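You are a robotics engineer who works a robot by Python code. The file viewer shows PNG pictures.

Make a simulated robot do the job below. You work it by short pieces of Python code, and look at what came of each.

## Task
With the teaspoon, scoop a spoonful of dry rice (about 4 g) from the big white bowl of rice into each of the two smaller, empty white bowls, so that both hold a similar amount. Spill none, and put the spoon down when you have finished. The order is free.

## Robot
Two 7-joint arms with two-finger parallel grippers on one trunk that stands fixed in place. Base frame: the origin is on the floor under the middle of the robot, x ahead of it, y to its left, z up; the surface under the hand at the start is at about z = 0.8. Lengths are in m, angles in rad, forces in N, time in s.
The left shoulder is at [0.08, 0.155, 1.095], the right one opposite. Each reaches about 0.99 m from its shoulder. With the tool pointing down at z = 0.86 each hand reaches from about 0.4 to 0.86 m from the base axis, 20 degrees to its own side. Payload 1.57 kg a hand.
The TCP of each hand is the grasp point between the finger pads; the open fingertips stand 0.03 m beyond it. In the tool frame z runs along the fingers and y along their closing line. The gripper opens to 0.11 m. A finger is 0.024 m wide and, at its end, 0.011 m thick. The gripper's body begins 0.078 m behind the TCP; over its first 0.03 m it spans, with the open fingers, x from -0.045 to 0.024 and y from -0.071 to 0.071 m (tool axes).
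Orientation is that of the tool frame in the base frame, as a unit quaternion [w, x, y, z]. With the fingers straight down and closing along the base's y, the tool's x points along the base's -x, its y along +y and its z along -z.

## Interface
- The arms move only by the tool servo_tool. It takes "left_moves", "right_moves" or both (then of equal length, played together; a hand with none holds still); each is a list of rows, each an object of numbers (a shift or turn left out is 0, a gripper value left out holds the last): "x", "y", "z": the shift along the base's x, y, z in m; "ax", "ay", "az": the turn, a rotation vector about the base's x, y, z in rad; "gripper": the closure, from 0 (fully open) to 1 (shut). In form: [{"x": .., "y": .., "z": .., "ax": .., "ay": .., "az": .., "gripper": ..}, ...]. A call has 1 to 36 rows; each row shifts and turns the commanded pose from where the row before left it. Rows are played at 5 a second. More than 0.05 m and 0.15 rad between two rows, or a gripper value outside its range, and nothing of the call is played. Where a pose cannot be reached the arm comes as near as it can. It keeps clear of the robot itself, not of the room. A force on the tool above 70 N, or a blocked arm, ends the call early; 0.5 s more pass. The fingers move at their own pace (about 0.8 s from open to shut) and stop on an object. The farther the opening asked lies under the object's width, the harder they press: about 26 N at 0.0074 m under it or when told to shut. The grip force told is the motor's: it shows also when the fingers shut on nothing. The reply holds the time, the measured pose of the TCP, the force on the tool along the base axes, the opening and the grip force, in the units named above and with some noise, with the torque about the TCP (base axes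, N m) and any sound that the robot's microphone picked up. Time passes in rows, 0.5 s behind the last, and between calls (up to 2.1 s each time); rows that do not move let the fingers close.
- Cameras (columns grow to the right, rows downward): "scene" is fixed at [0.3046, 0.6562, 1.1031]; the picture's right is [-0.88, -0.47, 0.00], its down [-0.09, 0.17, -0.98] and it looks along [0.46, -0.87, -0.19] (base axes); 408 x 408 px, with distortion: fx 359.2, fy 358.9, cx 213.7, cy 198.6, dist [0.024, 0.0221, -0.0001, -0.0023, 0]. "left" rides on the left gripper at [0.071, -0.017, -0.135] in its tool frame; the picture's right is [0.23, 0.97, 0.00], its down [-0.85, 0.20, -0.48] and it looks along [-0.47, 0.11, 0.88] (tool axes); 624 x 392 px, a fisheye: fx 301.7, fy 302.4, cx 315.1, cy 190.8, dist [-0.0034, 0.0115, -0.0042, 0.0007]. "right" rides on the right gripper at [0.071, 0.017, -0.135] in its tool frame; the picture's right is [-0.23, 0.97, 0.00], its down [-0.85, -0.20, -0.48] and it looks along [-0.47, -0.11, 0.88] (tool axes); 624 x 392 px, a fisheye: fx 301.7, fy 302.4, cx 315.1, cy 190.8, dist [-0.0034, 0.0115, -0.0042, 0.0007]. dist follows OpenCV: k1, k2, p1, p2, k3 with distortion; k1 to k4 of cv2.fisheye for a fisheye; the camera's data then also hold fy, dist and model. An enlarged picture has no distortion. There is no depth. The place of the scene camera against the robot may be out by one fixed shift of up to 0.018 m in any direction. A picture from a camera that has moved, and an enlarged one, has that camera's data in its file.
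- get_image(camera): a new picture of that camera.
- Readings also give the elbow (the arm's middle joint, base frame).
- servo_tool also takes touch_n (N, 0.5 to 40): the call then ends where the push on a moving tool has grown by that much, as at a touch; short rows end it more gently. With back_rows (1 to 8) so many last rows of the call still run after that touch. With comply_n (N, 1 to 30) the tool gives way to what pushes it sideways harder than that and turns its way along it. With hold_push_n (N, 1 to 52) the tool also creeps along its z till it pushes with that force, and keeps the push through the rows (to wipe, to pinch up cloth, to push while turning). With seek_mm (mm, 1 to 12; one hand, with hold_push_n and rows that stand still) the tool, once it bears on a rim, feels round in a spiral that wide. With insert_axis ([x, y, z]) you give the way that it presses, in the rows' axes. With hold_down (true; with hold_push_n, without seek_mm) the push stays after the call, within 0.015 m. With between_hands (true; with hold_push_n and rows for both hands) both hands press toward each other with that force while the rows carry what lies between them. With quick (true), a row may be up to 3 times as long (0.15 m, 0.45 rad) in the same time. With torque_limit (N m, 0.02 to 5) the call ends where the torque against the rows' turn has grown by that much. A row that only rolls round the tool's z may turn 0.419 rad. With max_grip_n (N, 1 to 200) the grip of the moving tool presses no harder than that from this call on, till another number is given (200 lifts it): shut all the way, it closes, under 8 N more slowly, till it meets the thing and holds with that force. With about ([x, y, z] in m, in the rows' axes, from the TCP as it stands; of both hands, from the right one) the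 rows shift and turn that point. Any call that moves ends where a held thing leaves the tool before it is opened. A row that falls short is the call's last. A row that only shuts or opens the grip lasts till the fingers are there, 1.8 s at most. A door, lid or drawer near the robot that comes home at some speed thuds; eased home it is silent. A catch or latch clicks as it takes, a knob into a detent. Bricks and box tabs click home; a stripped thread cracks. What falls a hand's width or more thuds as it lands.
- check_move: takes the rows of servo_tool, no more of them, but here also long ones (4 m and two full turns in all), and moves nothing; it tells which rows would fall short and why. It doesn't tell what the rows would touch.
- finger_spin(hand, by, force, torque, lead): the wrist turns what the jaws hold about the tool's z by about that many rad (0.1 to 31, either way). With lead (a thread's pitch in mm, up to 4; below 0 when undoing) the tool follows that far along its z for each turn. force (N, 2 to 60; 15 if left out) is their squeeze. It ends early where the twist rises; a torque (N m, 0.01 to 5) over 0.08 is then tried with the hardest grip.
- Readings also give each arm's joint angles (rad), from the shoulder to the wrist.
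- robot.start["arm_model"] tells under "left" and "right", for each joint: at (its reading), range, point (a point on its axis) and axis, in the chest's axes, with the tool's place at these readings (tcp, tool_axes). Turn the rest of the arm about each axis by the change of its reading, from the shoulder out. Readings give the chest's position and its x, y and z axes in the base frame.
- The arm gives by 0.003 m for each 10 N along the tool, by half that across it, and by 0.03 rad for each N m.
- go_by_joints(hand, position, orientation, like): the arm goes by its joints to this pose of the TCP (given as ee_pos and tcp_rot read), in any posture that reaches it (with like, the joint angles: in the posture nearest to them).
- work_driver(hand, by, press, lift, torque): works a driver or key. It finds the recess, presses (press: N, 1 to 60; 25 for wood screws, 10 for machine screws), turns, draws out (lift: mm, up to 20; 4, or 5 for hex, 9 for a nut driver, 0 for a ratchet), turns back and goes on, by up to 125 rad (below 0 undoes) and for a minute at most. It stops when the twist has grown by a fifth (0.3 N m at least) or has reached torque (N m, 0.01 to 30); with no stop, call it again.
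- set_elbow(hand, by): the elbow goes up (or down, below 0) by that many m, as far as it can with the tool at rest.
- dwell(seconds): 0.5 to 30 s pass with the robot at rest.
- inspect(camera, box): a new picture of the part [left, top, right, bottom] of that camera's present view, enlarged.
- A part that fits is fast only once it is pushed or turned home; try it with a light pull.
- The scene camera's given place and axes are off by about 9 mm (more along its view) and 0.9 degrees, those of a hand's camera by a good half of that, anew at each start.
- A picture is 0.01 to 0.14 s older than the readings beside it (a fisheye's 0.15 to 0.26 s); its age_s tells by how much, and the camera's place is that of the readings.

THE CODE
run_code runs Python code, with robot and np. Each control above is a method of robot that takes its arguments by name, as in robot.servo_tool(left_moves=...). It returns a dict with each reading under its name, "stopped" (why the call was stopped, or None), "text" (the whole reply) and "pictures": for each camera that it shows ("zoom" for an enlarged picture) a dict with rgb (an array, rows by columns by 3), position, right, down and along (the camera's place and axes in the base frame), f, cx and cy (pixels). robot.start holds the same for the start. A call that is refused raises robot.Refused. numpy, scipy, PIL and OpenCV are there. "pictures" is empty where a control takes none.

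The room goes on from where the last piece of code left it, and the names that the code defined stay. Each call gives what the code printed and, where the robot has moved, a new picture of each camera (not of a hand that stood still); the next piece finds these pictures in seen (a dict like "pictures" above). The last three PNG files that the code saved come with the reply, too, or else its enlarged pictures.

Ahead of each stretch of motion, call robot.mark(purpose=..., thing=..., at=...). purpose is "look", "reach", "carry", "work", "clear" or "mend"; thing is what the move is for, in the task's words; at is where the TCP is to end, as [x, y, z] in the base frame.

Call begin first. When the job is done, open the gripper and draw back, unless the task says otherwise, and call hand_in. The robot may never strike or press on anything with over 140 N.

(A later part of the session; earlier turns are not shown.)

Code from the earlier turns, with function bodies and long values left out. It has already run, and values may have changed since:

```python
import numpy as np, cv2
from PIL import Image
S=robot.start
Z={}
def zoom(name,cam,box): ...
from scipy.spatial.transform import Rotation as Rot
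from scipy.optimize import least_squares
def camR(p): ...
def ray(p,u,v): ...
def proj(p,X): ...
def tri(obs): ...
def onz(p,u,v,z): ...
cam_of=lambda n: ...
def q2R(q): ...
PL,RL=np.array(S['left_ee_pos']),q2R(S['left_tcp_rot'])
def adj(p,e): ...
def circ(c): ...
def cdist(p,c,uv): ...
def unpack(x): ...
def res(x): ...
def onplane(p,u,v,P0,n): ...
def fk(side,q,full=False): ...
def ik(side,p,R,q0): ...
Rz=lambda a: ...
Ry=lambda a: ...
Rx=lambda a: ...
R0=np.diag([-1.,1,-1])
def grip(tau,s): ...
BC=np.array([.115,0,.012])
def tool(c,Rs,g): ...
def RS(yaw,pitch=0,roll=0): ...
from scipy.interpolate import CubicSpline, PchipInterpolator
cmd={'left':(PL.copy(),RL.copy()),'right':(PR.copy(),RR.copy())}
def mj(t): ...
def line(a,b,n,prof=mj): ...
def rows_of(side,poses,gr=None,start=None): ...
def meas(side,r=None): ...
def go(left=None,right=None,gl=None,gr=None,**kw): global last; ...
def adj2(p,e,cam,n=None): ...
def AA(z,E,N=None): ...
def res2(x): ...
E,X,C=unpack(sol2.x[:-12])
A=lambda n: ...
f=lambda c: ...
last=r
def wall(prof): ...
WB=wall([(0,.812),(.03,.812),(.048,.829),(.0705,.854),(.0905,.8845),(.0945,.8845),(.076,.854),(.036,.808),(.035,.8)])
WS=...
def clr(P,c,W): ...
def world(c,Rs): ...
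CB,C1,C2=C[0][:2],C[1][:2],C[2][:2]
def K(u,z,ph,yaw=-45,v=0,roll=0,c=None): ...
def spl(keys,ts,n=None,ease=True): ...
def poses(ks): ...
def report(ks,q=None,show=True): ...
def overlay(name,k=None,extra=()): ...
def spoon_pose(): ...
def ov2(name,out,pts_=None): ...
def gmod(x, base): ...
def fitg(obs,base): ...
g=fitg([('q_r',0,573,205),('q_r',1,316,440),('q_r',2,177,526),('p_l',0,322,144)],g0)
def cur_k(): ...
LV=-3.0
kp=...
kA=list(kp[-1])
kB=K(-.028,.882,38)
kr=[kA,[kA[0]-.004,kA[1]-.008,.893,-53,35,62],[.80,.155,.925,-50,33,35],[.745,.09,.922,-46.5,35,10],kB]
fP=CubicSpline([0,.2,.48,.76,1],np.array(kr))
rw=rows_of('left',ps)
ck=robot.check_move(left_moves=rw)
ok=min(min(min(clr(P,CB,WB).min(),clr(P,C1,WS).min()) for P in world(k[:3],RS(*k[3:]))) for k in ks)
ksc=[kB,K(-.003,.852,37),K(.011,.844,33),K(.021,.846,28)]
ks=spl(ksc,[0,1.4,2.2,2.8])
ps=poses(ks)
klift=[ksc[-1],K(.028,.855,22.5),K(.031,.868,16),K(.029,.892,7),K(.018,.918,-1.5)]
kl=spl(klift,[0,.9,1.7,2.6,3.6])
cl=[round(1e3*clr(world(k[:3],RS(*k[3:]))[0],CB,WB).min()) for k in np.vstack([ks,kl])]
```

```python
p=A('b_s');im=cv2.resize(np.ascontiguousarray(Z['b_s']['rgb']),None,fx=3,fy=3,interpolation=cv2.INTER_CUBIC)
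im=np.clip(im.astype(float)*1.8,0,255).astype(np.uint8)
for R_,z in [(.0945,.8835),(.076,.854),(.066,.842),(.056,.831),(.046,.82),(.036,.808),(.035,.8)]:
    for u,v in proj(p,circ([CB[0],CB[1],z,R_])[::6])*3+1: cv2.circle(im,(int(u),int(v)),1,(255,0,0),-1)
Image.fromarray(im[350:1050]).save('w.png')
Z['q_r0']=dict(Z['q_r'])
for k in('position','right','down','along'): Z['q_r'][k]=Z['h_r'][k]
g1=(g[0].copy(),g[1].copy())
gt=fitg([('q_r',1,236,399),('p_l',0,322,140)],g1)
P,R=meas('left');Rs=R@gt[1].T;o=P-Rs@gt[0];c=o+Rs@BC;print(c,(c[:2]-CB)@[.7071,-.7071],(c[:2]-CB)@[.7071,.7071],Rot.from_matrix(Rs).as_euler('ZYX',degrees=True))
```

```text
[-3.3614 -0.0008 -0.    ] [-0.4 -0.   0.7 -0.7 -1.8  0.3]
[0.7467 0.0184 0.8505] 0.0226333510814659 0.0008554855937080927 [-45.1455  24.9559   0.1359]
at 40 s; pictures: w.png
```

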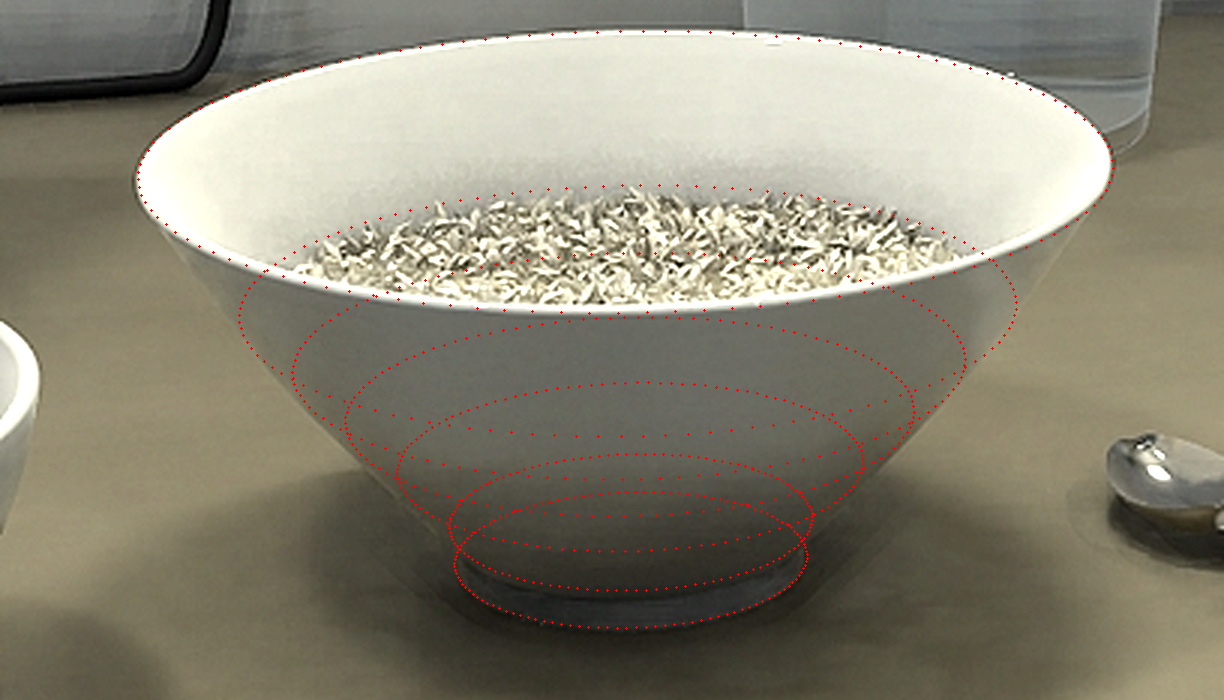

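```python
g=gt;kk=cur_k();print(np.round(kk,4))
keys=[kk,K(.025,.8445,28.5),K(.031,.851,23.5),K(.033,.867,16),K(.029,.892,7),K(.018,.917,-1.5)]
ks=spl(keys,[0,.9,1.7,2.6,3.5,4.6])
cl=[round(1e3*clr(world(k[:3],RS(*k[3:]))[0],CB,WB).min()) for k in ks];print(cl)
print(min(world(k[:3],RS(*k[3:]))[1][:,2].min() for k in ks))
ps=poses(ks)
if min(cl)>=3:
    robot.mark(purpose='work',thing='scoop rice with the teaspoon',at=[float(v) for v in ps[-1][0]])
    r=go(left=ps,touch_n=6)
    Z['h1_r']=Z['h_r'];Z['h1_s']=Z['h_s']
    zoom('p_l','left',[260,80,380,230]);zoom('q_r','right',[545,135,620,210]);zoom('h_r','right',[562,189,596,223]);zoom('h_s','scene',[148,208,184,244])
    Image.fromarray(np.hstack([Z['h1_r']['rgb'],Z['h_r']['rgb']])).save('cmp_r.png')
    Image.fromarray(np.hstack([Z['h1_s']['rgb'],Z['h_s']['rgb']])).save('cmp_s.png')
    Image.fromarray(Z['q_r']['rgb']).save('q2_r.png')
```

```text
[  0.7455   0.0183   0.8508 -45.      24.6386   0.    ]
[5, 6, 6, 4, 4, 3, 3, 4, 5, 7, 9, 10, 9, 9, 9, 9, 10, 11, 12, 14, 16, 17, 18]
0.8672129582272794
left err mm [-0.5  0.4 -0.7] rot [ 0.006 -0.004 -0.004]
time_s: 45.2
left_ee_pos: [0.687, 0.0777, 0.9342]
left_tcp_rot: [0.03, 0.383, 0.923, -0.011]
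left_wrist_force: [0.3, 0.0, -1.3]
left_ft_torque: [0.02, -0.01, 0.02]
left_width: 0.0076
left_grasp_force: 25.6
left_joint angles: [-0.148, 0.766, -0.026, 1.468, -0.134, 0.88, -0.578]
left_elbow: [0.3756, 0.1511, 1.3588]
right_ee_pos: [0.5387, -0.3511, 1.0649]
right_tcp_rot: [-0.001, -0.001, 1.0, 0.001]
right_wrist_force: [-0.9, 0.7, -0.5]
right_ft_torque: [0.02, -0.01, 0.02]
right_width: 0.1101
right_grasp_force: 0.0
right_joint angles: [0.335, 0.3, -0.003, 1.731, -0.171, 1.063, -0.26]
right_elbow: [0.2224, -0.2639, 1.4473]
left joints allow a turn about the tool's z of: [2.967, -4.363]
chest position: [0.0844, -0.001, 1.0944]
chest axes: [[1.0, 0.0, -0.0035], [0.0, 1.0, 0.0006], [0.0035, -0.0006, 1.0]]
p_l {'position': array([0.6195, 0.1235, 1.0653]), 'right': array([ 0.529 ,  0.8485, -0.0129]), 'down': array([ 0.722 , -0.4421,  0.5321]), 'along': array([ 0.4458, -0.2908, -0.8466]), 'f': 1194.8, 'cx': 290.5, 'cy': 465.8, 'age_s': 0.186, 'rgb': (624, 624, 3)}
q_r {'position': array([ 0.467 , -0.3359,  1.2009]), 'right': array([0.2253, 0.9743, 0.0002]), 'down': array([ 0.8556, -0.198 ,  0.4782]), 'along': array([ 0.4659, -0.1076, -0.8783]), 'f': 952.1, 'cx': -908.3, 'cy': 404.6, 'age_s': 0.188, 'rgb': (624, 624, 3)}
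h_r {'position': array([ 0.467 , -0.3359,  1.2009]), 'right': array([0.2253, 0.9743, 0.0002]), 'down': array([ 0.8556, -0.198 ,  0.4782]), 'along': array([ 0.466 , -0.1077, -0.8783]), 'f': 2245.5, 'cx': -2391.8, 'cy': 148.8, 'age_s': 0.199, 'rgb': (624, 624, 3)}
h_s {'position': array([0.3046, 0.6562, 1.1031]), 'right': array([-0.8816, -0.472 ,  0.    ]), 'down': array([-0.0902,  0.1686, -0.9816]), 'along': array([ 0.4633, -0.8653, -0.1912]), 'f': 4068.5, 'cx': 743.2, 'cy': -106.3, 'age_s': 0.015, 'rgb': (408, 408, 3)}
at 46 s; pictures: scene, left, cmp_r.png, cmp_s.png, q2_r.png
```

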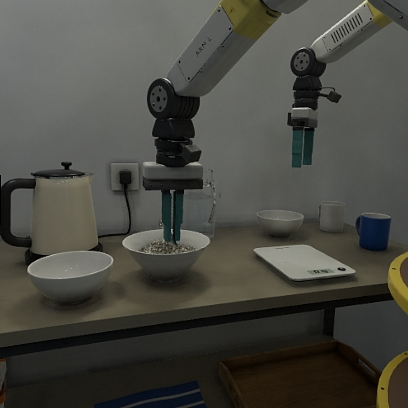

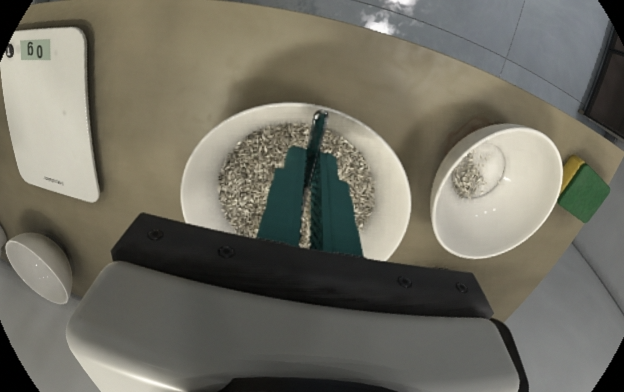

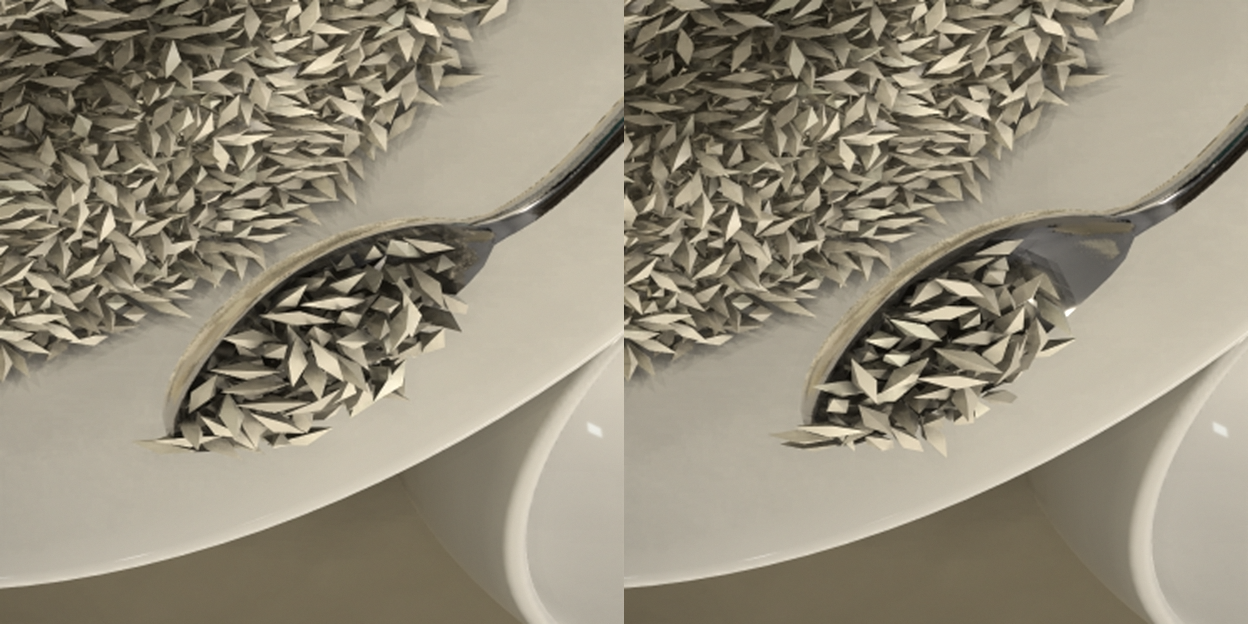

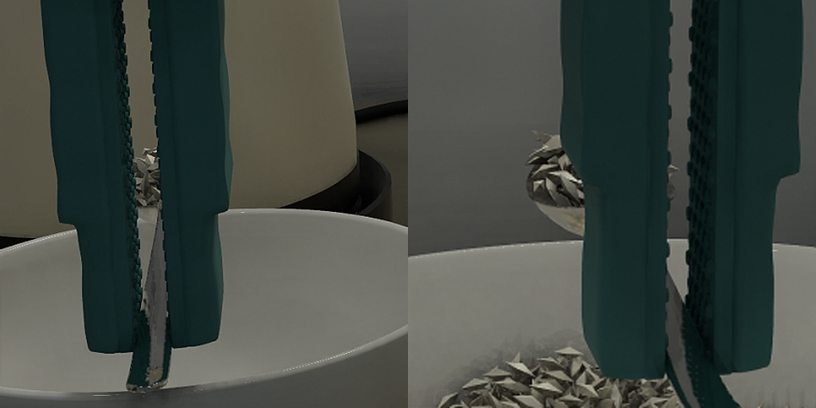

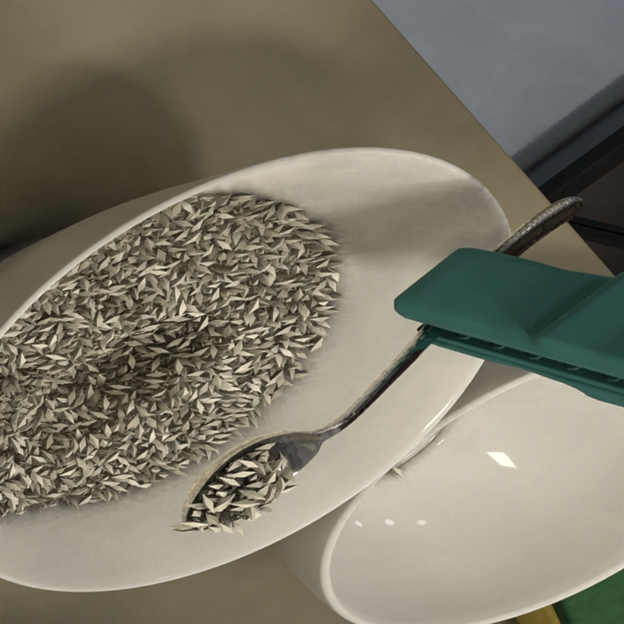

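```python
Z['h1_s']=None
old=np.array(Image.open('g2_l.png'))
Image.fromarray(np.hstack([old,Z['p_l']['rgb']])).save('cmp_l.png')
zoom('e_l','left',[285,100,345,160])
zoom('e_s','scene',[145,205,200,260])
im=np.clip(Z['e_s']['rgb'].astype(float)*2,0,255).astype(np.uint8);Image.fromarray(im).resize((816,816),Image.LANCZOS).save('e_s.png')
```

```text
e_l {'position': array([0.6197, 0.1234, 1.0655]), 'right': array([ 0.5291,  0.8485, -0.0128]), 'down': array([ 0.7224, -0.4424,  0.5314]), 'along': array([ 0.4453, -0.2903, -0.8471]), 'f': 2327.8, 'cx': 312.3, 'cy': 792.8, 'age_s': 0.167, 'rgb': (624, 624, 3)}
e_s {'position': array([0.3046, 0.6562, 1.1031]), 'right': array([-0.8816, -0.472 ,  0.    ]), 'down': array([-0.0902,  0.1686, -0.9816]), 'along': array([ 0.4633, -0.8653, -0.1912]), 'f': 2663.7, 'cx': 508.9, 'cy': -47.7, 'age_s': 0.015, 'rgb': (408, 408, 3)}
at 46 s; pictures: cmp_l.png, e_l.png, e_s.png
```

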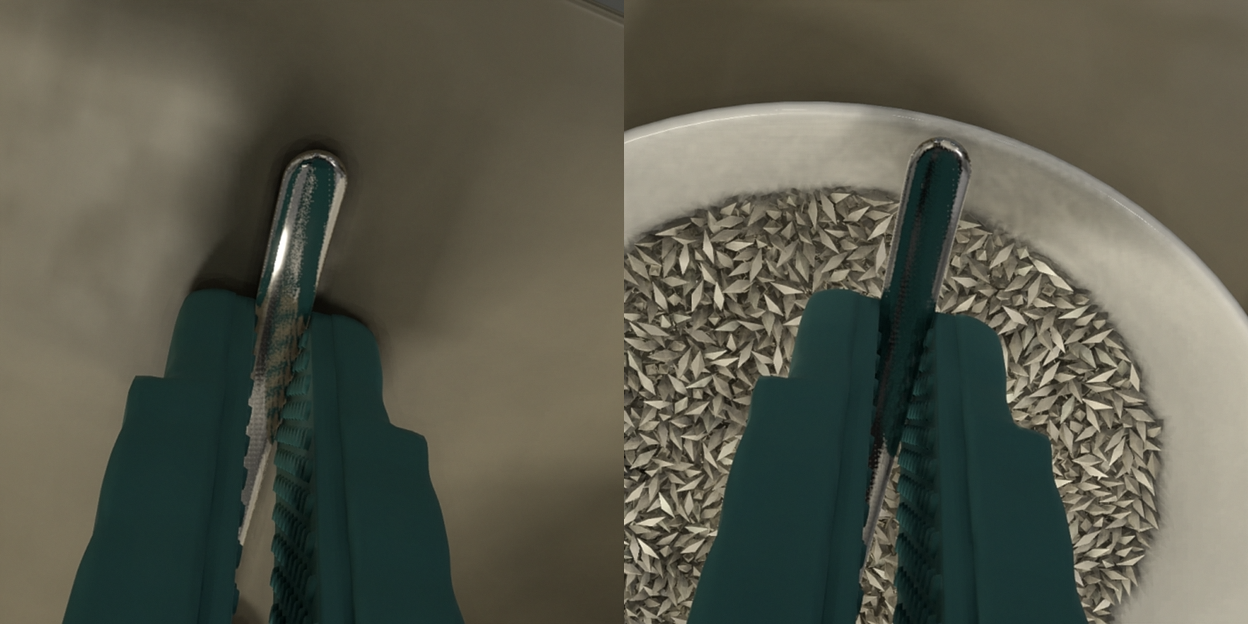

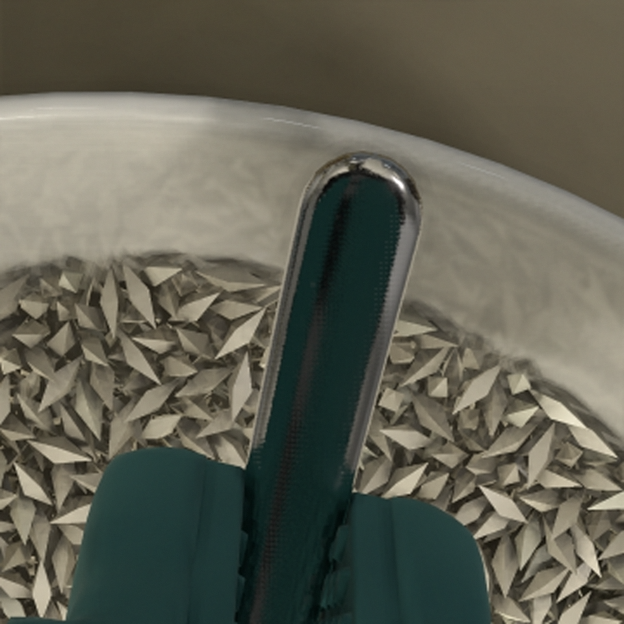

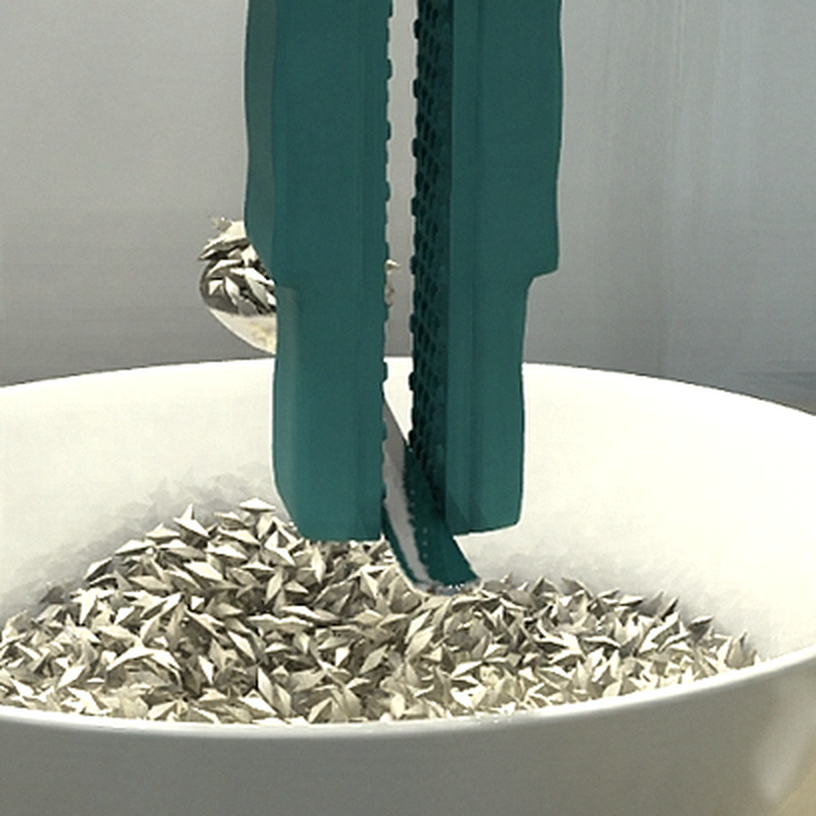

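```python
for k in('position','right','down','along'): Z['q_r'][k]=Z['h1_r'][k]
g=fitg([('q_r',0,582,201),('q_r',1,324,437),('q_r',2,184,527),('p_l',0,321,138)],g)
k2=cur_k();print(np.round(k2,4))
SPs=adj(S['pictures']['scene'],E['s']);SPr=adj2(S['pictures']['right'],E['r'],'r');SPl=adj2(S['pictures']['left'],E['l'],'l')
print('table end',onz(SPr,80,134,.8),onz(SPr,117,0,.8),'back',onz(SPr,283,247,.8))
for uv in [(12,40),(105,28)]:
    o_,d_=ray(SPr,*uv);print('corner ray',d_/np.linalg.norm(d_[:2]))
print('jug handle',tri([(SPs,214,200),(SPl,25,214)]),'jug base',onz(SPl,62,213,.8))
def wd(k,q):
    p,R=tool(k[:3],RS(*k[3:]),g);q,ep,er=ik('left',p,R,q);P=fk('left',q,True)[2];return q,np.linalg.norm(P[5]-P[1]),P[5],P[3],ep
c2=C2+.012*np.array([-.676,.737])
kE=[c2[0],c2[1],.898,-35,LV,0]
kq=[kE,[c2[0],c2[1],.888,-27,6,-18],[c2[0]+.001,c2[1]-.004,.873,-18,20,-42],[c2[0]+.002,c2[1]-.009,.861,-11,33,-64],[c2[0]+.002,c2[1]-.011,.859,-8,39,-79]]
kq_=spl(kq,[0,1,2.1,3.2,4.4])
q=np.array(last['left_joint angles'])
kc=[k2,[.69,-.20,.922,-42,-2.5,0],kE]
fP=CubicSpline([0,.5,1],np.array(kc));kc_=fP(mj(np.linspace(0,1,31)[1:]))
for k in list(kc_[::4])+list(kq_):
    q,dist,W_,El,ep=wd(k,q);a,b,c=world(k[:3],RS(*k[3:]))
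    print(np.round(k,3),'%.3f'%dist,np.round(W_,2),np.round(El,2),np.round(q,2),'clr %.0f bodyz %.3f'%(1e3*min(min(clr(P,C2,WS).min(),clr(P,CB,WB).min()) for P in(a,b,c)),c[:,2].min()))
```

```text
[-0.3984  0.      0.0005] [ 0.   0.5 -0.2 -0.7 -0.1 -1.   0.8 -1.3 -2.1  0.6]
[  0.7427   0.0211   0.918  -45.      -1.8984   0.    ]
table end [ 0.4847 -0.7603  0.8   ] [ 0.3155 -0.5963  0.8   ] back [ 0.7792 -0.4662  0.8   ]
corner ray [-0.3852 -0.9228 -0.701 ]
corner ray [-0.3869 -0.9221 -1.2574]
jug handle (array([ 0.7442, -0.2163,  0.9343]), array([0.0009, 0.0009])) jug base [ 0.8435 -0.2757  0.8   ]
[  0.742   0.02    0.918 -44.993  -1.903   0.   ] 0.606 [0.68 0.09 1.18] [0.38 0.15 1.35] [-0.15  0.78 -0.02  1.45 -0.13  0.89 -0.58] clr 18 bodyz 1.003
[  0.737  -0.011   0.92  -44.808  -1.994   0.   ] 0.604 [0.67 0.06 1.18] [0.38 0.14 1.35] [-0.2   0.78 -0.02  1.46 -0.13  0.89 -0.52] clr 21 bodyz 1.005
[  0.723  -0.074   0.923 -44.195  -2.171   0.   ] 0.604 [ 0.66 -0.01  1.18] [0.37 0.1  1.36] [-0.31  0.79 -0.03  1.46 -0.13  0.88 -0.4 ] clr 22 bodyz 1.007
[  0.703  -0.156   0.923 -42.915  -2.388   0.   ] 0.610 [ 0.63 -0.09  1.18] [0.36 0.06 1.35] [-0.45  0.83 -0.04  1.43 -0.12  0.89 -0.25] clr 55 bodyz 1.007
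[  0.676  -0.244   0.919 -40.927  -2.607   0.   ] 0.626 [ 0.6  -0.18  1.18] [0.35 0.   1.34] [-0.61  0.89 -0.05  1.35 -0.11  0.91 -0.07] clr 119 bodyz 1.002
[  0.648  -0.327   0.912 -38.515  -2.796   0.   ] 0.650 [ 0.57 -0.26  1.17] [ 0.34 -0.05  1.31] [-0.74  0.99 -0.06  1.23 -0.09  0.95  0.09] clr 45 bodyz 0.994
[  0.623  -0.391   0.903 -36.289  -2.932   0.   ] 0.675 [ 0.54 -0.33  1.16] [ 0.32 -0.09  1.29] [-0.84  1.08 -0.06  1.08 -0.08  1.01  0.22] clr 27 bodyz 0.986
[  0.61   -0.423   0.898 -35.059  -2.997   0.   ] 0.689 [ 0.53 -0.36  1.16] [ 0.32 -0.11  1.27] [-0.89  1.14 -0.07  0.98 -0.07  1.06  0.28] clr 18 bodyz 0.980
[  0.61   -0.425   0.897 -34.427  -2.4    -1.242] 0.692 [ 0.53 -0.36  1.16] [ 0.32 -0.11  1.26] [-0.88  1.15 -0.06  0.97 -0.05  1.07  0.28] clr 17 bodyz 0.979
[  0.61   -0.425   0.896 -32.96   -0.841  -4.445] 0.695 [ 0.55 -0.36  1.16] [ 0.33 -0.1   1.26] [-0.85  1.16 -0.03  0.94 -0.02  1.09  0.27] clr 17 bodyz 0.976
[  0.61   -0.425   0.893 -30.981   1.318  -8.828] 0.699 [ 0.56 -0.35  1.15] [ 0.34 -0.1   1.25] [-0.8   1.17  0.01  0.91  0.03  1.12  0.27] clr 16 bodyz 0.972
[  0.61   -0.425   0.891 -28.867   3.718 -13.607] 0.702 [ 0.58 -0.34  1.15] [ 0.35 -0.09  1.25] [-0.76  1.19  0.05  0.89  0.09  1.14  0.26] clr 15 bodyz 0.964
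[  0.61   -0.425   0.888 -27.      6.    -18.   ] 0.704 [ 0.59 -0.32  1.14] [ 0.36 -0.08  1.24] [-0.72  1.2   0.09  0.87  0.14  1.16  0.26] clr 14 bodyz 0.955
[  0.61   -0.425   0.886 -25.346   8.263 -22.108] 0.706 [ 0.61 -0.31  1.14] [ 0.37 -0.07  1.23] [-0.68  1.22  0.12  0.86  0.19  1.17  0.26] clr 13 bodyz 0.947
[  0.61   -0.426   0.883 -23.648  10.776 -26.471] 0.707 [ 0.62 -0.3   1.13] [ 0.38 -0.06  1.22] [-0.64  1.23  0.16  0.84  0.24  1.18  0.26] clr 13 bodyz 0.938
[  0.61   -0.427   0.88  -21.95   13.432 -30.969] 0.708 [ 0.63 -0.29  1.12] [ 0.39 -0.05  1.22] [-0.6   1.25  0.19  0.84  0.29  1.18  0.27] clr 12 bodyz 0.928
[  0.61   -0.428   0.877 -20.298  16.125 -35.479] 0.707 [ 0.64 -0.28  1.11] [ 0.4  -0.04  1.21] [-0.56  1.27  0.23  0.84  0.34  1.17  0.27] clr 12 bodyz 0.918
[  0.611  -0.428   0.874 -18.734  18.748 -39.879] 0.705 [ 0.65 -0.26  1.09] [ 0.41 -0.03  1.2 ] [-0.52  1.28  0.27  0.86  0.4   1.15  0.27] clr 11 bodyz 0.908
[  0.611  -0.429   0.872 -17.275  21.257 -44.11 ] 0.702 [ 0.65 -0.25  1.08] [ 0.42 -0.02  1.2 ] [-0.48  1.29  0.3   0.89  0.45  1.13  0.27] clr 12 bodyz 0.899
[  0.611  -0.43    0.869 -15.801  23.898 -48.41 ] 0.698 [ 0.66 -0.24  1.06] [ 0.42 -0.01  1.19] [-0.45  1.3   0.34  0.92  0.5   1.09  0.26] clr 12 bodyz 0.889
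[  0.611  -0.431   0.866 -14.359  26.563 -52.695] 0.693 [ 0.66 -0.23  1.05] [0.43 0.   1.19] [-0.41  1.31  0.38  0.96  0.56  1.06  0.25] clr 12 bodyz 0.880
[  0.611  -0.432   0.864 -13.026  29.083 -56.82 ] 0.687 [ 0.66 -0.22  1.03] [0.44 0.01 1.18] [-0.37  1.32  0.42  1.    0.62  1.01  0.23] clr 12 bodyz 0.872
[  0.612  -0.433   0.862 -11.881  31.285 -60.637] 0.681 [ 0.65 -0.21  1.02] [0.44 0.02 1.18] [-0.33  1.33  0.46  1.04  0.67  0.97  0.2 ] clr 13 bodyz 0.865
[  0.612  -0.434   0.861 -11.     33.    -64.   ] 0.674 [ 0.65 -0.2   1.  ] [0.45 0.03 1.17] [-0.3   1.34  0.5   1.08  0.72  0.92  0.17] clr 14 bodyz 0.859
[  0.612  -0.434   0.86  -10.276  34.426 -67.255] 0.667 [ 0.64 -0.19  0.99] [0.45 0.04 1.17] [-0.26  1.35  0.54  1.13  0.76  0.88  0.13] clr 15 bodyz 0.855
[  0.612  -0.435   0.86   -9.58   35.812 -70.633] 0.660 [ 0.63 -0.19  0.98] [0.46 0.06 1.16] [-0.22  1.37  0.58  1.17  0.81  0.83  0.09] clr 17 bodyz 0.850
[  0.612  -0.435   0.86   -8.958  37.06  -73.815] 0.653 [ 0.63 -0.18  0.97] [0.46 0.07 1.15] [-0.19  1.39  0.62  1.21  0.85  0.79  0.04] clr 18 bodyz 0.846
[  0.612  -0.436   0.859  -8.457  38.073 -76.483] 0.647 [ 0.62 -0.18  0.96] [0.46 0.08 1.14] [-0.16  1.4   0.66  1.24  0.89  0.75 -0.01] clr 19 bodyz 0.843
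[  0.612  -0.436   0.859  -8.122  38.752 -78.318] 0.643 [ 0.61 -0.18  0.95] [0.47 0.08 1.14] [-0.14  1.42  0.69  1.26  0.92  0.73 -0.04] clr 19 bodyz 0.841
[  0.612  -0.436   0.859  -8.     39.    -79.   ] 0.642 [ 0.61 -0.18  0.95] [0.47 0.08 1.13] [-0.13  1.43  0.7   1.27  0.93  0.72 -0.06] clr 19 bodyz 0.840
at 46 s; pictures: none, as the robot has not moved
```

```python
kE=[c2[0],c2[1],.899,-32,LV,0]
kc=[k2,[.655,-.185,.922,-39,-2.5,0],kE]
fP=CubicSpline([0,.5,1],np.array(kc));kc_=fP(mj(np.linspace(0,1,33)[1:]))
print([round(1e3*min(min(clr(P,C2,WS).min(),clr(P,CB,WB).min()) for P in world(k[:3],RS(*k[3:])))) for k in kc_])
print('jug',min(min(np.hypot(P[:,0]-.744,P[:,1]+.216).min() for P in world(k[:3],RS(*k[3:]))) for k in kc_))
ps=poses(kc_)
RT=(np.array([.39,-.52,1.08]),Rz(-10)@Ry(-18)@R0)
pr=line(cmd['right'],RT,15);pr=pr+[pr[-1]]*(len(ps)-len(pr))
ck=robot.check_move(left_moves=rows_of('left',ps),right_moves=rows_of('right',pr));print(ck['text'][:600])
qr,_,_=ik('right',*RT,np.array(last['right_joint angles']));print(qr,np.round(fk('right',qr,True)[2],2)[[3,5]])
if 'every row' in ck['text']:
    robot.mark(purpose='carry',thing='spoonful of rice to the far small bowl',at=[float(v) for v in ps[-1][0]])
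    r=go(left=ps,right=pr)
    pR=adj2(r['pictures']['right'],E['r'],'r') if 'right' in r['pictures'] else robot.get_image(camera='right')['pictures']['right']
    uv=proj(pR,[C2[0],C2[1],.87])[0];print(uv)
    zoom('f_r','right',[int(uv[0])-70,int(uv[1])-70,int(uv[0])+70,int(uv[1])+70]);zoom('f_l','left',[170,70,430,290])
```

```text
[18, 18, 19, 19, 20, 20, 21, 22, 23, 24, 28, 37, 53, 71, 90, 110, 130, 127, 107, 88, 70, 54, 40, 31, 29, 29, 30, 25, 21, 20, 19, 19]
jug 0.0719729864268259
every row is in reach
[ 0.6896  0.0627 -0.2466  1.9691  0.2001  0.7655 -0.9032] [[ 0.12 -0.26  1.47]
 [ 0.32 -0.51  1.31]]
left err mm [ 0.8 -0.7 -0.7] rot [ 0.002  0.002 -0.004]
right err mm [-1.9 -0.4  1.6] rot [-0.     0.004  0.   ]
time_s: 53.4
left_ee_pos: [0.5437, -0.3832, 0.9136]
left_tcp_rot: [0.039, 0.276, 0.96, -0.013]
left_wrist_force: [0.3, -0.6, -0.2]
left_ft_torque: [0.0, -0.05, -0.02]
left_width: 0.0076
left_grasp_force: 26.5
left_joint angles: [-0.899, 1.145, -0.065, 0.972, -0.077, 1.066, 0.346]
left_elbow: [0.317, -0.1105, 1.265]
right_ee_pos: [0.3881, -0.5204, 1.0816]
right_tcp_rot: [0.154, 0.086, 0.984, -0.014]
right_wrist_force: [-0.3, 0.0, -0.3]
right_ft_torque: [0.01, 0.0, -0.02]
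right_width: 0.1101
right_grasp_force: 0.2
right_joint angles: [0.735, 0.051, -0.199, 1.976, 0.188, 0.77, -0.895]
right_elbow: [0.1197, -0.2608, 1.4731]
left joints allow a turn about the tool's z of: [3.665, -2.967]
right joints allow a turn about the tool's z of: [3.84, -2.094]
chest position: [0.0828, -0.0028, 1.0945]
chest axes: [[1.0, 0.0, -0.0026], [0.0, 1.0, 0.002], [0.0026, -0.002, 1.0]]
[416.9847 166.4695]
f_r {'position': array([ 0.2843, -0.4862,  1.1879]), 'right': array([0.3821, 0.9215, 0.07  ]), 'down': array([ 0.623 , -0.3128,  0.717 ]), 'along': array([ 0.6825, -0.2303, -0.6936]), 'f': 1118.3, 'cx': -115.6, 'cy': 421.7, 'age_s': 0.18, 'rgb': (624, 624, 3)}
f_l {'position': array([ 0.467 , -0.3537,  1.0442]), 'right': array([ 0.325 ,  0.9455, -0.0203]), 'down': array([ 0.7964, -0.2621,  0.5449]), 'along': array([ 0.5099, -0.1934, -0.8382]), 'f': 636.9, 'cx': 353.2, 'cy': 340.6, 'age_s': 0.182, 'rgb': (624, 624, 3)}
at 53 s; pictures: scene, right, left, f_r.png, f_l.png
```

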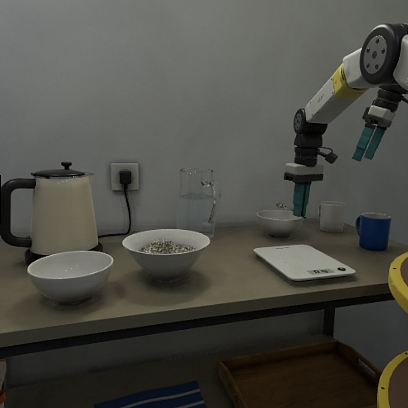

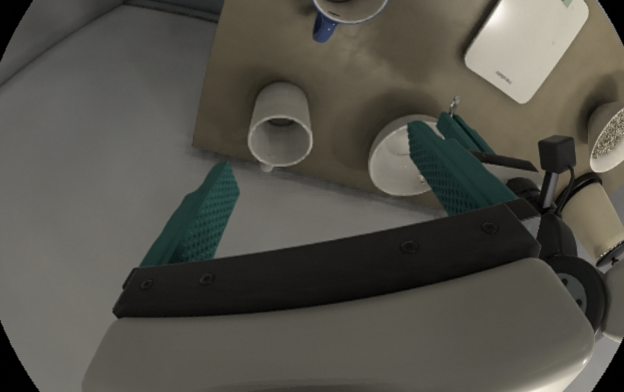

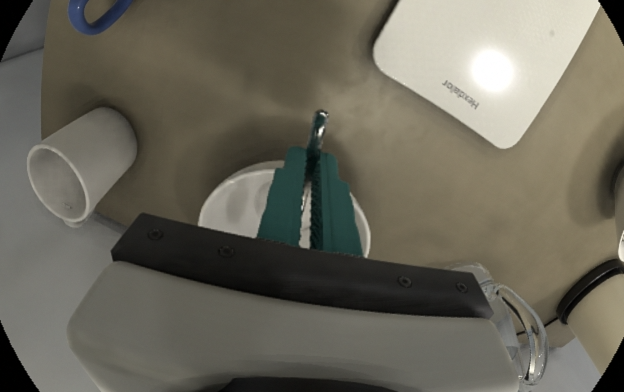

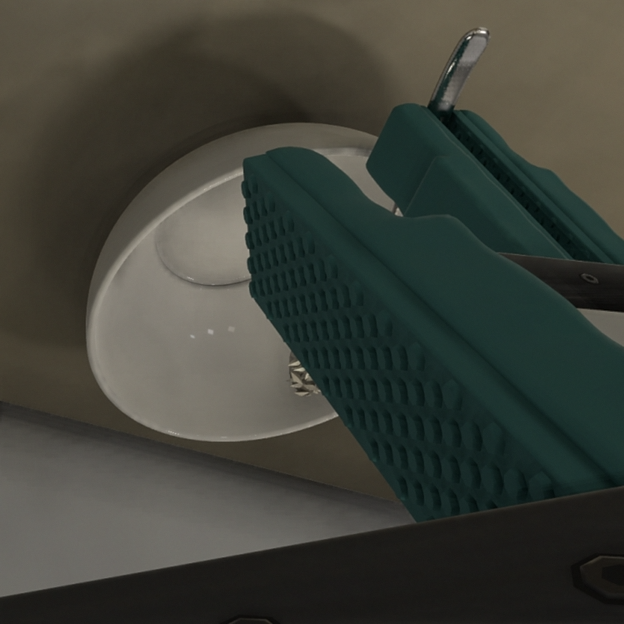

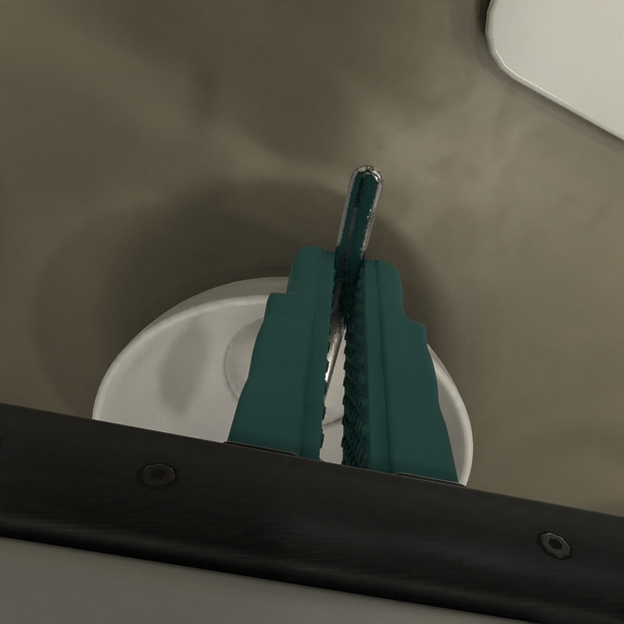

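```python
pl=adj2(Z['f_l'],E['l'],'l');pr_=adj2(Z['f_r'],E['r'],'r')
uvl=[(92,410),(125,350),(190,310),(250,296),(440,360),(468,415),(472,470)]
uvr=[(87,340),(120,255),(190,190),(345,149),(130,422),(220,441),(300,430)]
for nm,f in(('l',lambda c:cdist(pl,[c[0],c[1],C[2][2],C[2][3]],uvl)),('r',lambda c:cdist(pr_,[c[0],c[1],C[2][2],C[2][3]],uvr))):
    s=least_squares(f,C[2][:2],x_scale=.01);print(nm,s.x,np.round(s.fun,1),C[2])
zoom('h_s','scene',[262,188,312,238])
im=np.clip(Z['h_s']['rgb'].astype(float)*1.8,0,255).astype(np.uint8);Image.fromarray(im).resize((816,816),Image.LANCZOS).save('h_s.png')
kq=[kE,[c2[0]+.001,c2[1]-.001,.888,-23,7,-17],[c2[0]+.003,c2[1]-.006,.873,-14,21,-41],[c2[0]+.005,c2[1]-.011,.861,-7,33,-64],[c2[0]+.005,c2[1]-.013,.858,-4,38,-80]]
kq_=spl(kq,[0,1,2.1,3.3,4.6]);q=np.array(last['left_joint angles'])
for k in kq_[::2]:
    q,dist,W_,El,ep=wd(k,q);a,b,c=world(k[:3],RS(*k[3:]))
    print(np.round(k,3),'%.3f'%dist,np.round(W_,2),np.round(El,2),np.round(q,2),'clr %.0f bodyz %.3f'%(1e3*min(clr(P,C2,WS).min() for P in(a,b,c)),c[:,2].min()))
ps=poses(kq_);rw=rows_of('left',ps);print(max(np.linalg.norm([r['ax'],r['ay'],r['az']]) for r in rw))
ck=robot.check_move(left_moves=rw);print(ck['text'][:600])
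```

```text
l [ 0.6197 -0.4349] [ 2.  -0.6 -1.7 -0.4  3.4 -1.3 -0.7] [ 0.6178 -0.4338  0.8674  0.0745]
r [ 0.617  -0.4346] [-1.1 -1.3  1.5 -1.4  2.1 -2.3 -1.1] [ 0.6178 -0.4338  0.8674  0.0745]
h_s {'position': array([0.3046, 0.6562, 1.1031]), 'right': array([-0.8816, -0.472 ,  0.    ]), 'down': array([-0.0902,  0.1686, -0.9816]), 'along': array([ 0.4633, -0.8653, -0.1912]), 'f': 2930.9, 'cx': -394.3, 'cy': 86.4, 'age_s': 0.029, 'rgb': (408, 408, 3)}
[  0.61   -0.425   0.898 -31.338  -2.318  -1.158] 0.693 [ 0.53 -0.37  1.16] [ 0.32 -0.11  1.26] [-0.89  1.16 -0.05  0.95 -0.06  1.08  0.35] clr 18 bodyz 0.980
[  0.61   -0.425   0.894 -27.403   1.87   -8.27 ] 0.702 [ 0.56 -0.35  1.16] [ 0.34 -0.1   1.25] [-0.82  1.18  0.01  0.89  0.03  1.14  0.34] clr 17 bodyz 0.974
[  0.611  -0.426   0.888 -23.      7.    -17.   ] 0.707 [ 0.59 -0.33  1.15] [ 0.36 -0.08  1.24] [-0.73  1.21  0.08  0.84  0.13  1.17  0.35] clr 15 bodyz 0.957
[  0.611  -0.427   0.883 -19.538  11.98  -25.411] 0.709 [ 0.62 -0.31  1.13] [ 0.38 -0.07  1.22] [-0.65  1.24  0.15  0.83  0.23  1.18  0.35] clr 14 bodyz 0.940
[  0.612  -0.429   0.877 -16.216  17.329 -34.512] 0.706 [ 0.64 -0.28  1.11] [ 0.4  -0.04  1.21] [-0.57  1.26  0.23  0.85  0.34  1.14  0.35] clr 13 bodyz 0.920
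[  0.613  -0.431   0.872 -13.314  22.136 -43.054] 0.699 [ 0.65 -0.25  1.08] [ 0.42 -0.02  1.2 ] [-0.49  1.27  0.31  0.91  0.45  1.08  0.33] clr 13 bodyz 0.901
[  0.614  -0.433   0.867 -10.61   26.744 -51.3  ] 0.687 [ 0.65 -0.23  1.05] [0.43 0.   1.2 ] [-0.41  1.29  0.39  1.    0.55  0.99  0.29] clr 13 bodyz 0.883
[  0.614  -0.435   0.863  -8.271  30.813 -59.018] 0.674 [ 0.64 -0.21  1.02] [0.44 0.03 1.18] [-0.33  1.31  0.47  1.09  0.66  0.89  0.23] clr 14 bodyz 0.868
[  0.615  -0.436   0.861  -6.666  33.56  -65.55 ] 0.660 [ 0.63 -0.2   1.  ] [0.45 0.05 1.17] [-0.25  1.34  0.56  1.17  0.75  0.79  0.14] clr 15 bodyz 0.857
[  0.615  -0.437   0.859  -5.38   35.708 -72.127] 0.645 [ 0.61 -0.19  0.97] [0.46 0.07 1.15] [-0.17  1.38  0.67  1.26  0.84  0.69  0.02] clr 16 bodyz 0.847
[  0.615  -0.438   0.858  -4.394  37.347 -77.669] 0.633 [ 0.6  -0.18  0.95] [0.47 0.09 1.13] [-0.1   1.44  0.77  1.32  0.92  0.6  -0.1 ] clr 17 bodyz 0.839
[  0.615  -0.438   0.858  -4.     38.    -80.   ] 0.628 [ 0.59 -0.18  0.95] [0.47 0.1  1.12] [-0.07  1.47  0.81  1.34  0.95  0.57 -0.16] clr 17 bodyz 0.836
0.10256046208455122
every row is in reach
at 53 s; pictures: scene, h_s.png
```

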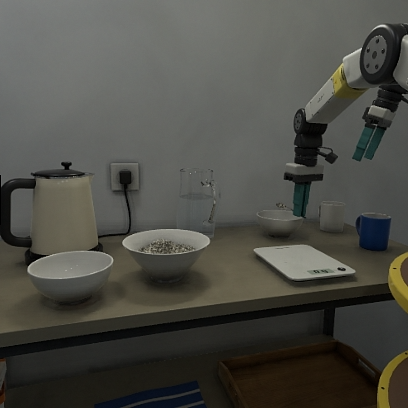

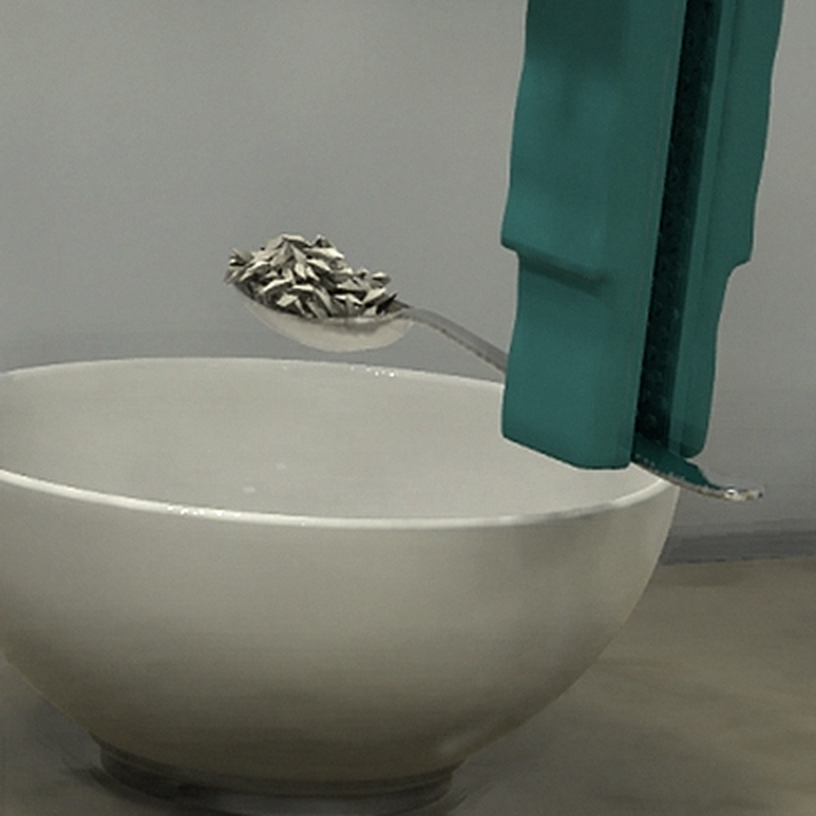

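```python
kq[-1]=[c2[0]+.005,c2[1]-.013,.860,-4,40,-79];kq[-2][2]=.862
kq_=spl(kq,[0,1,2.1,3.3,4.6]);ps=poses(kq_)
robot.mark(purpose='work',thing='pour the rice into the far small bowl',at=[float(v) for v in ps[-1][0]])
r=go(left=ps,touch_n=10)
zoom('f_r','right',[346,96,486,236]);zoom('h_s','scene',[225,165,325,265])
```

```text
left err mm [ 1.6 -1.4  0.5] rot [ 0.002 -0.004 -0.006]
time_s: 58.3
left_ee_pos: [0.5598, -0.4161, 0.9131]
left_tcp_rot: [-0.273, -0.2, 0.737, -0.585]
left_wrist_force: [0.3, -0.5, -0.7]
left_ft_torque: [0.03, 0.0, 0.0]
left_width: 0.0076
left_grasp_force: 26.3
left_joint angles: [-0.108, 1.422, 0.747, 1.328, 0.993, 0.62, -0.11]
left_elbow: [0.4672, 0.0946, 1.1336]
right_ee_pos: [0.3882, -0.5203, 1.0814]
right_tcp_rot: [0.154, 0.086, 0.984, -0.014]
right_wrist_force: [-0.5, 0.4, -0.4]
right_ft_torque: [0.01, 0.0, 0.01]
right_width: 0.1101
right_grasp_force: 0.1
right_joint angles: [0.737, 0.052, -0.201, 1.974, 0.192, 0.77, -0.899]
right_elbow: [0.1197, -0.2608, 1.4731]
left joints allow a turn about the tool's z of: [4.189, -3.142]
chest position: [0.0828, -0.0005, 1.0952]
chest axes: [[1.0, 0.0, -0.0031], [0.0, 1.0, 0.0014], [0.0031, -0.0014, 1.0]]
f_r {'position': array([ 0.2844, -0.4863,  1.1878]), 'right': array([0.382 , 0.9215, 0.0703]), 'down': array([ 0.6234, -0.3131,  0.7166]), 'along': array([ 0.6823, -0.2298, -0.694 ]), 'f': 1118.3, 'cx': -115.6, 'cy': 421.7, 'age_s': 0.173, 'rgb': (624, 624, 3)}
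h_s {'position': array([0.3046, 0.6562, 1.1031]), 'right': array([-0.8816, -0.472 ,  0.    ]), 'down': array([-0.0902,  0.1686, -0.9816]), 'along': array([ 0.4633, -0.8653, -0.1912]), 'f': 1464.3, 'cx': -45.8, 'cy': 137.0, 'age_s': 0.022, 'rgb': (408, 408, 3)}
at 58 s; pictures: scene, left, f_r.png, h_s.png
```

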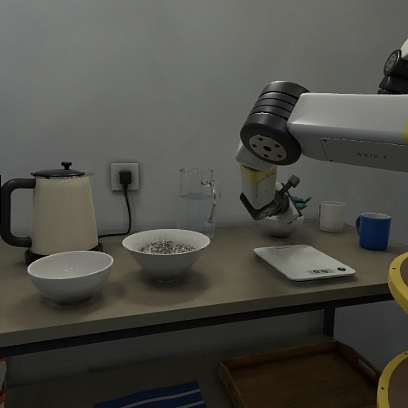

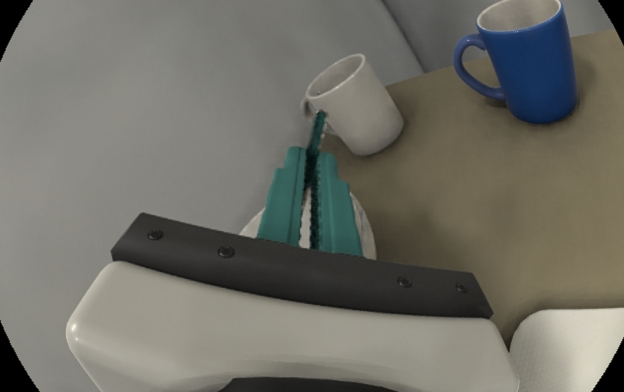

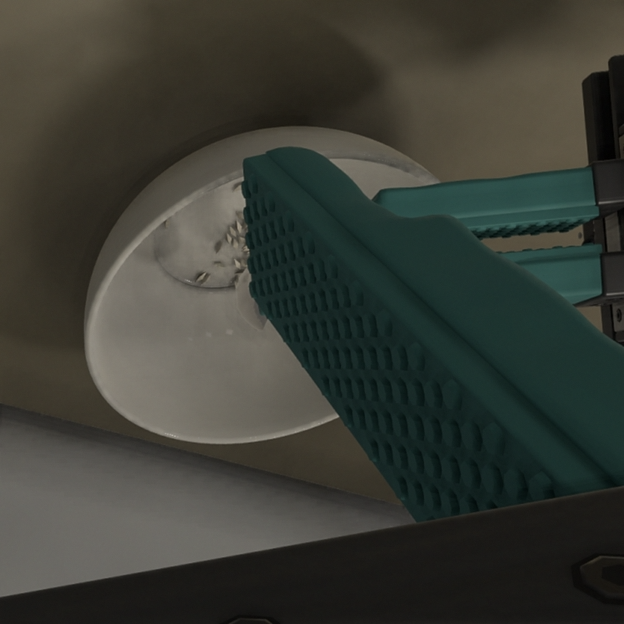

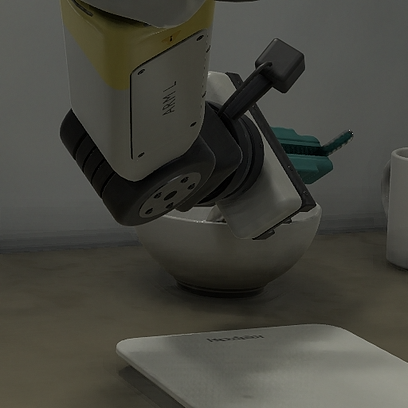

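```python
p_=S['pictures']['left'];Rc_t=RL.T@camR(p_);tc_t=RL.T@(p_['position']-PL)
def leftcam(P,R):
    q=dict(p_);Rc=R@Rc_t;q.update(position=P+R@tc_t,right=Rc[:,0],down=Rc[:,1],along=Rc[:,2]);return adj2(q,E['l'],'l')
q=np.array(last['left_joint angles'])
for k in [[.63,-.32,.94,-25,15,0],[.63,-.32,.94,-20,22,0],[.635,-.33,.94,-15,22,0],[.635,-.34,.94,-10,20,-8],[.635,-.32,.95,-5,20,0]]:
    cam=leftcam(*tool(k[:3],RS(*k[3:]),g));uv=proj(cam,circ([C2[0],C2[1],.812,.033]));v=cam['position']-[C2[0],C2[1],.812]
    q_,dist,W_,El,ep=wd(k,q)
    print(k,uv.min(0),uv.max(0),'elev',np.degrees(np.arctan2(v[2],np.hypot(v[0],v[1]))).round(),round(dist,3),np.round(W_,2))
```

```text
[0.63, -0.32, 0.94, -25, 15, 0] [172.3596 193.363 ] [223.3123 244.9092] elev 61.0 0.721 [ 0.62 -0.31  1.22]
[0.63, -0.32, 0.94, -20, 22, 0] [168.6044 197.8251] [219.7239 251.2496] elev 66.0 0.744 [ 0.64 -0.32  1.22]
[0.635, -0.33, 0.94, -15, 22, 0] [174.7873 184.6295] [227.072  239.3825] elev 68.0 0.744 [ 0.64 -0.32  1.22]
[0.635, -0.34, 0.94, -10, 20, -8] [201.6389 171.559 ] [253.0155 226.233 ] elev 67.0 0.74 [ 0.65 -0.3   1.21]
[0.635, -0.32, 0.95, -5, 20, 0] [172.5511 163.5991] [223.5945 217.8456] elev 69.0 0.744 [ 0.64 -0.32  1.23]
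at 58 s; pictures: none, as the robot has not moved
```

```python
best=[]
for x in(.62,.635,.65):
  for y in(-.36,-.34,-.32,-.30):
    for yaw in(-15,-8,0):
      for ph in(5,10,15,20):
        for ro in(0,-10):
            k=[x,y,.935,yaw,ph,ro];P,R=tool(k[:3],RS(*k[3:]),g)
            W_=P-.243*R[:,2];dist=np.linalg.norm(W_-[.08,.154,1.095])
            cam=leftcam(P,R);uv=proj(cam,circ([C2[0],C2[1],.812,.036])[::20]);v=cam['position']-[C2[0],C2[1],.812]
            el=np.degrees(np.arctan2(v[2],np.hypot(v[0],v[1])))
            m=min((213+(uv[:,0]-143)*.18-uv[:,1]).min(),((287-(uv[:,1]-148)*.33)-uv[:,0]).min()-6)
            if dist<.715 and el>58 and m>3: best.append((round(m),round(el),round(dist,3),k))
for b in sorted(best,key=lambda b:-b[0])[:15]: print(b)
```

```text
(47, 61, np.float64(0.688), [0.65, -0.3, 0.935, 0, 5, 0])
(46, 63, np.float64(0.702), [0.65, -0.32, 0.935, 0, 5, 0])
(43, 60, np.float64(0.677), [0.65, -0.3, 0.935, 0, 10, -10])
(38, 63, np.float64(0.707), [0.65, -0.3, 0.935, 0, 10, 0])
(38, 62, np.float64(0.696), [0.65, -0.3, 0.935, 0, 15, -10])
(35, 59, np.float64(0.677), [0.635, -0.3, 0.935, 0, 5, 0])
(35, 59, np.float64(0.665), [0.635, -0.3, 0.935, 0, 10, -10])
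(34, 61, np.float64(0.691), [0.635, -0.32, 0.935, 0, 5, 0])
(33, 61, np.float64(0.696), [0.65, -0.32, 0.935, -8, 5, 0])
(32, 63, np.float64(0.71), [0.65, -0.34, 0.935, -8, 5, 0])
(32, 59, np.float64(0.683), [0.65, -0.3, 0.935, -8, 5, 0])
(32, 58, np.float64(0.679), [0.65, -0.3, 0.935, -8, 10, -10])
(28, 63, np.float64(0.705), [0.635, -0.34, 0.935, 0, 5, 0])
(28, 58, np.float64(0.671), [0.65, -0.32, 0.935, -8, 5, -10])
(27, 60, np.float64(0.671), [0.65, -0.32, 0.935, 0, 5, -10])
at 58 s; pictures: none, as the robot has not moved
```

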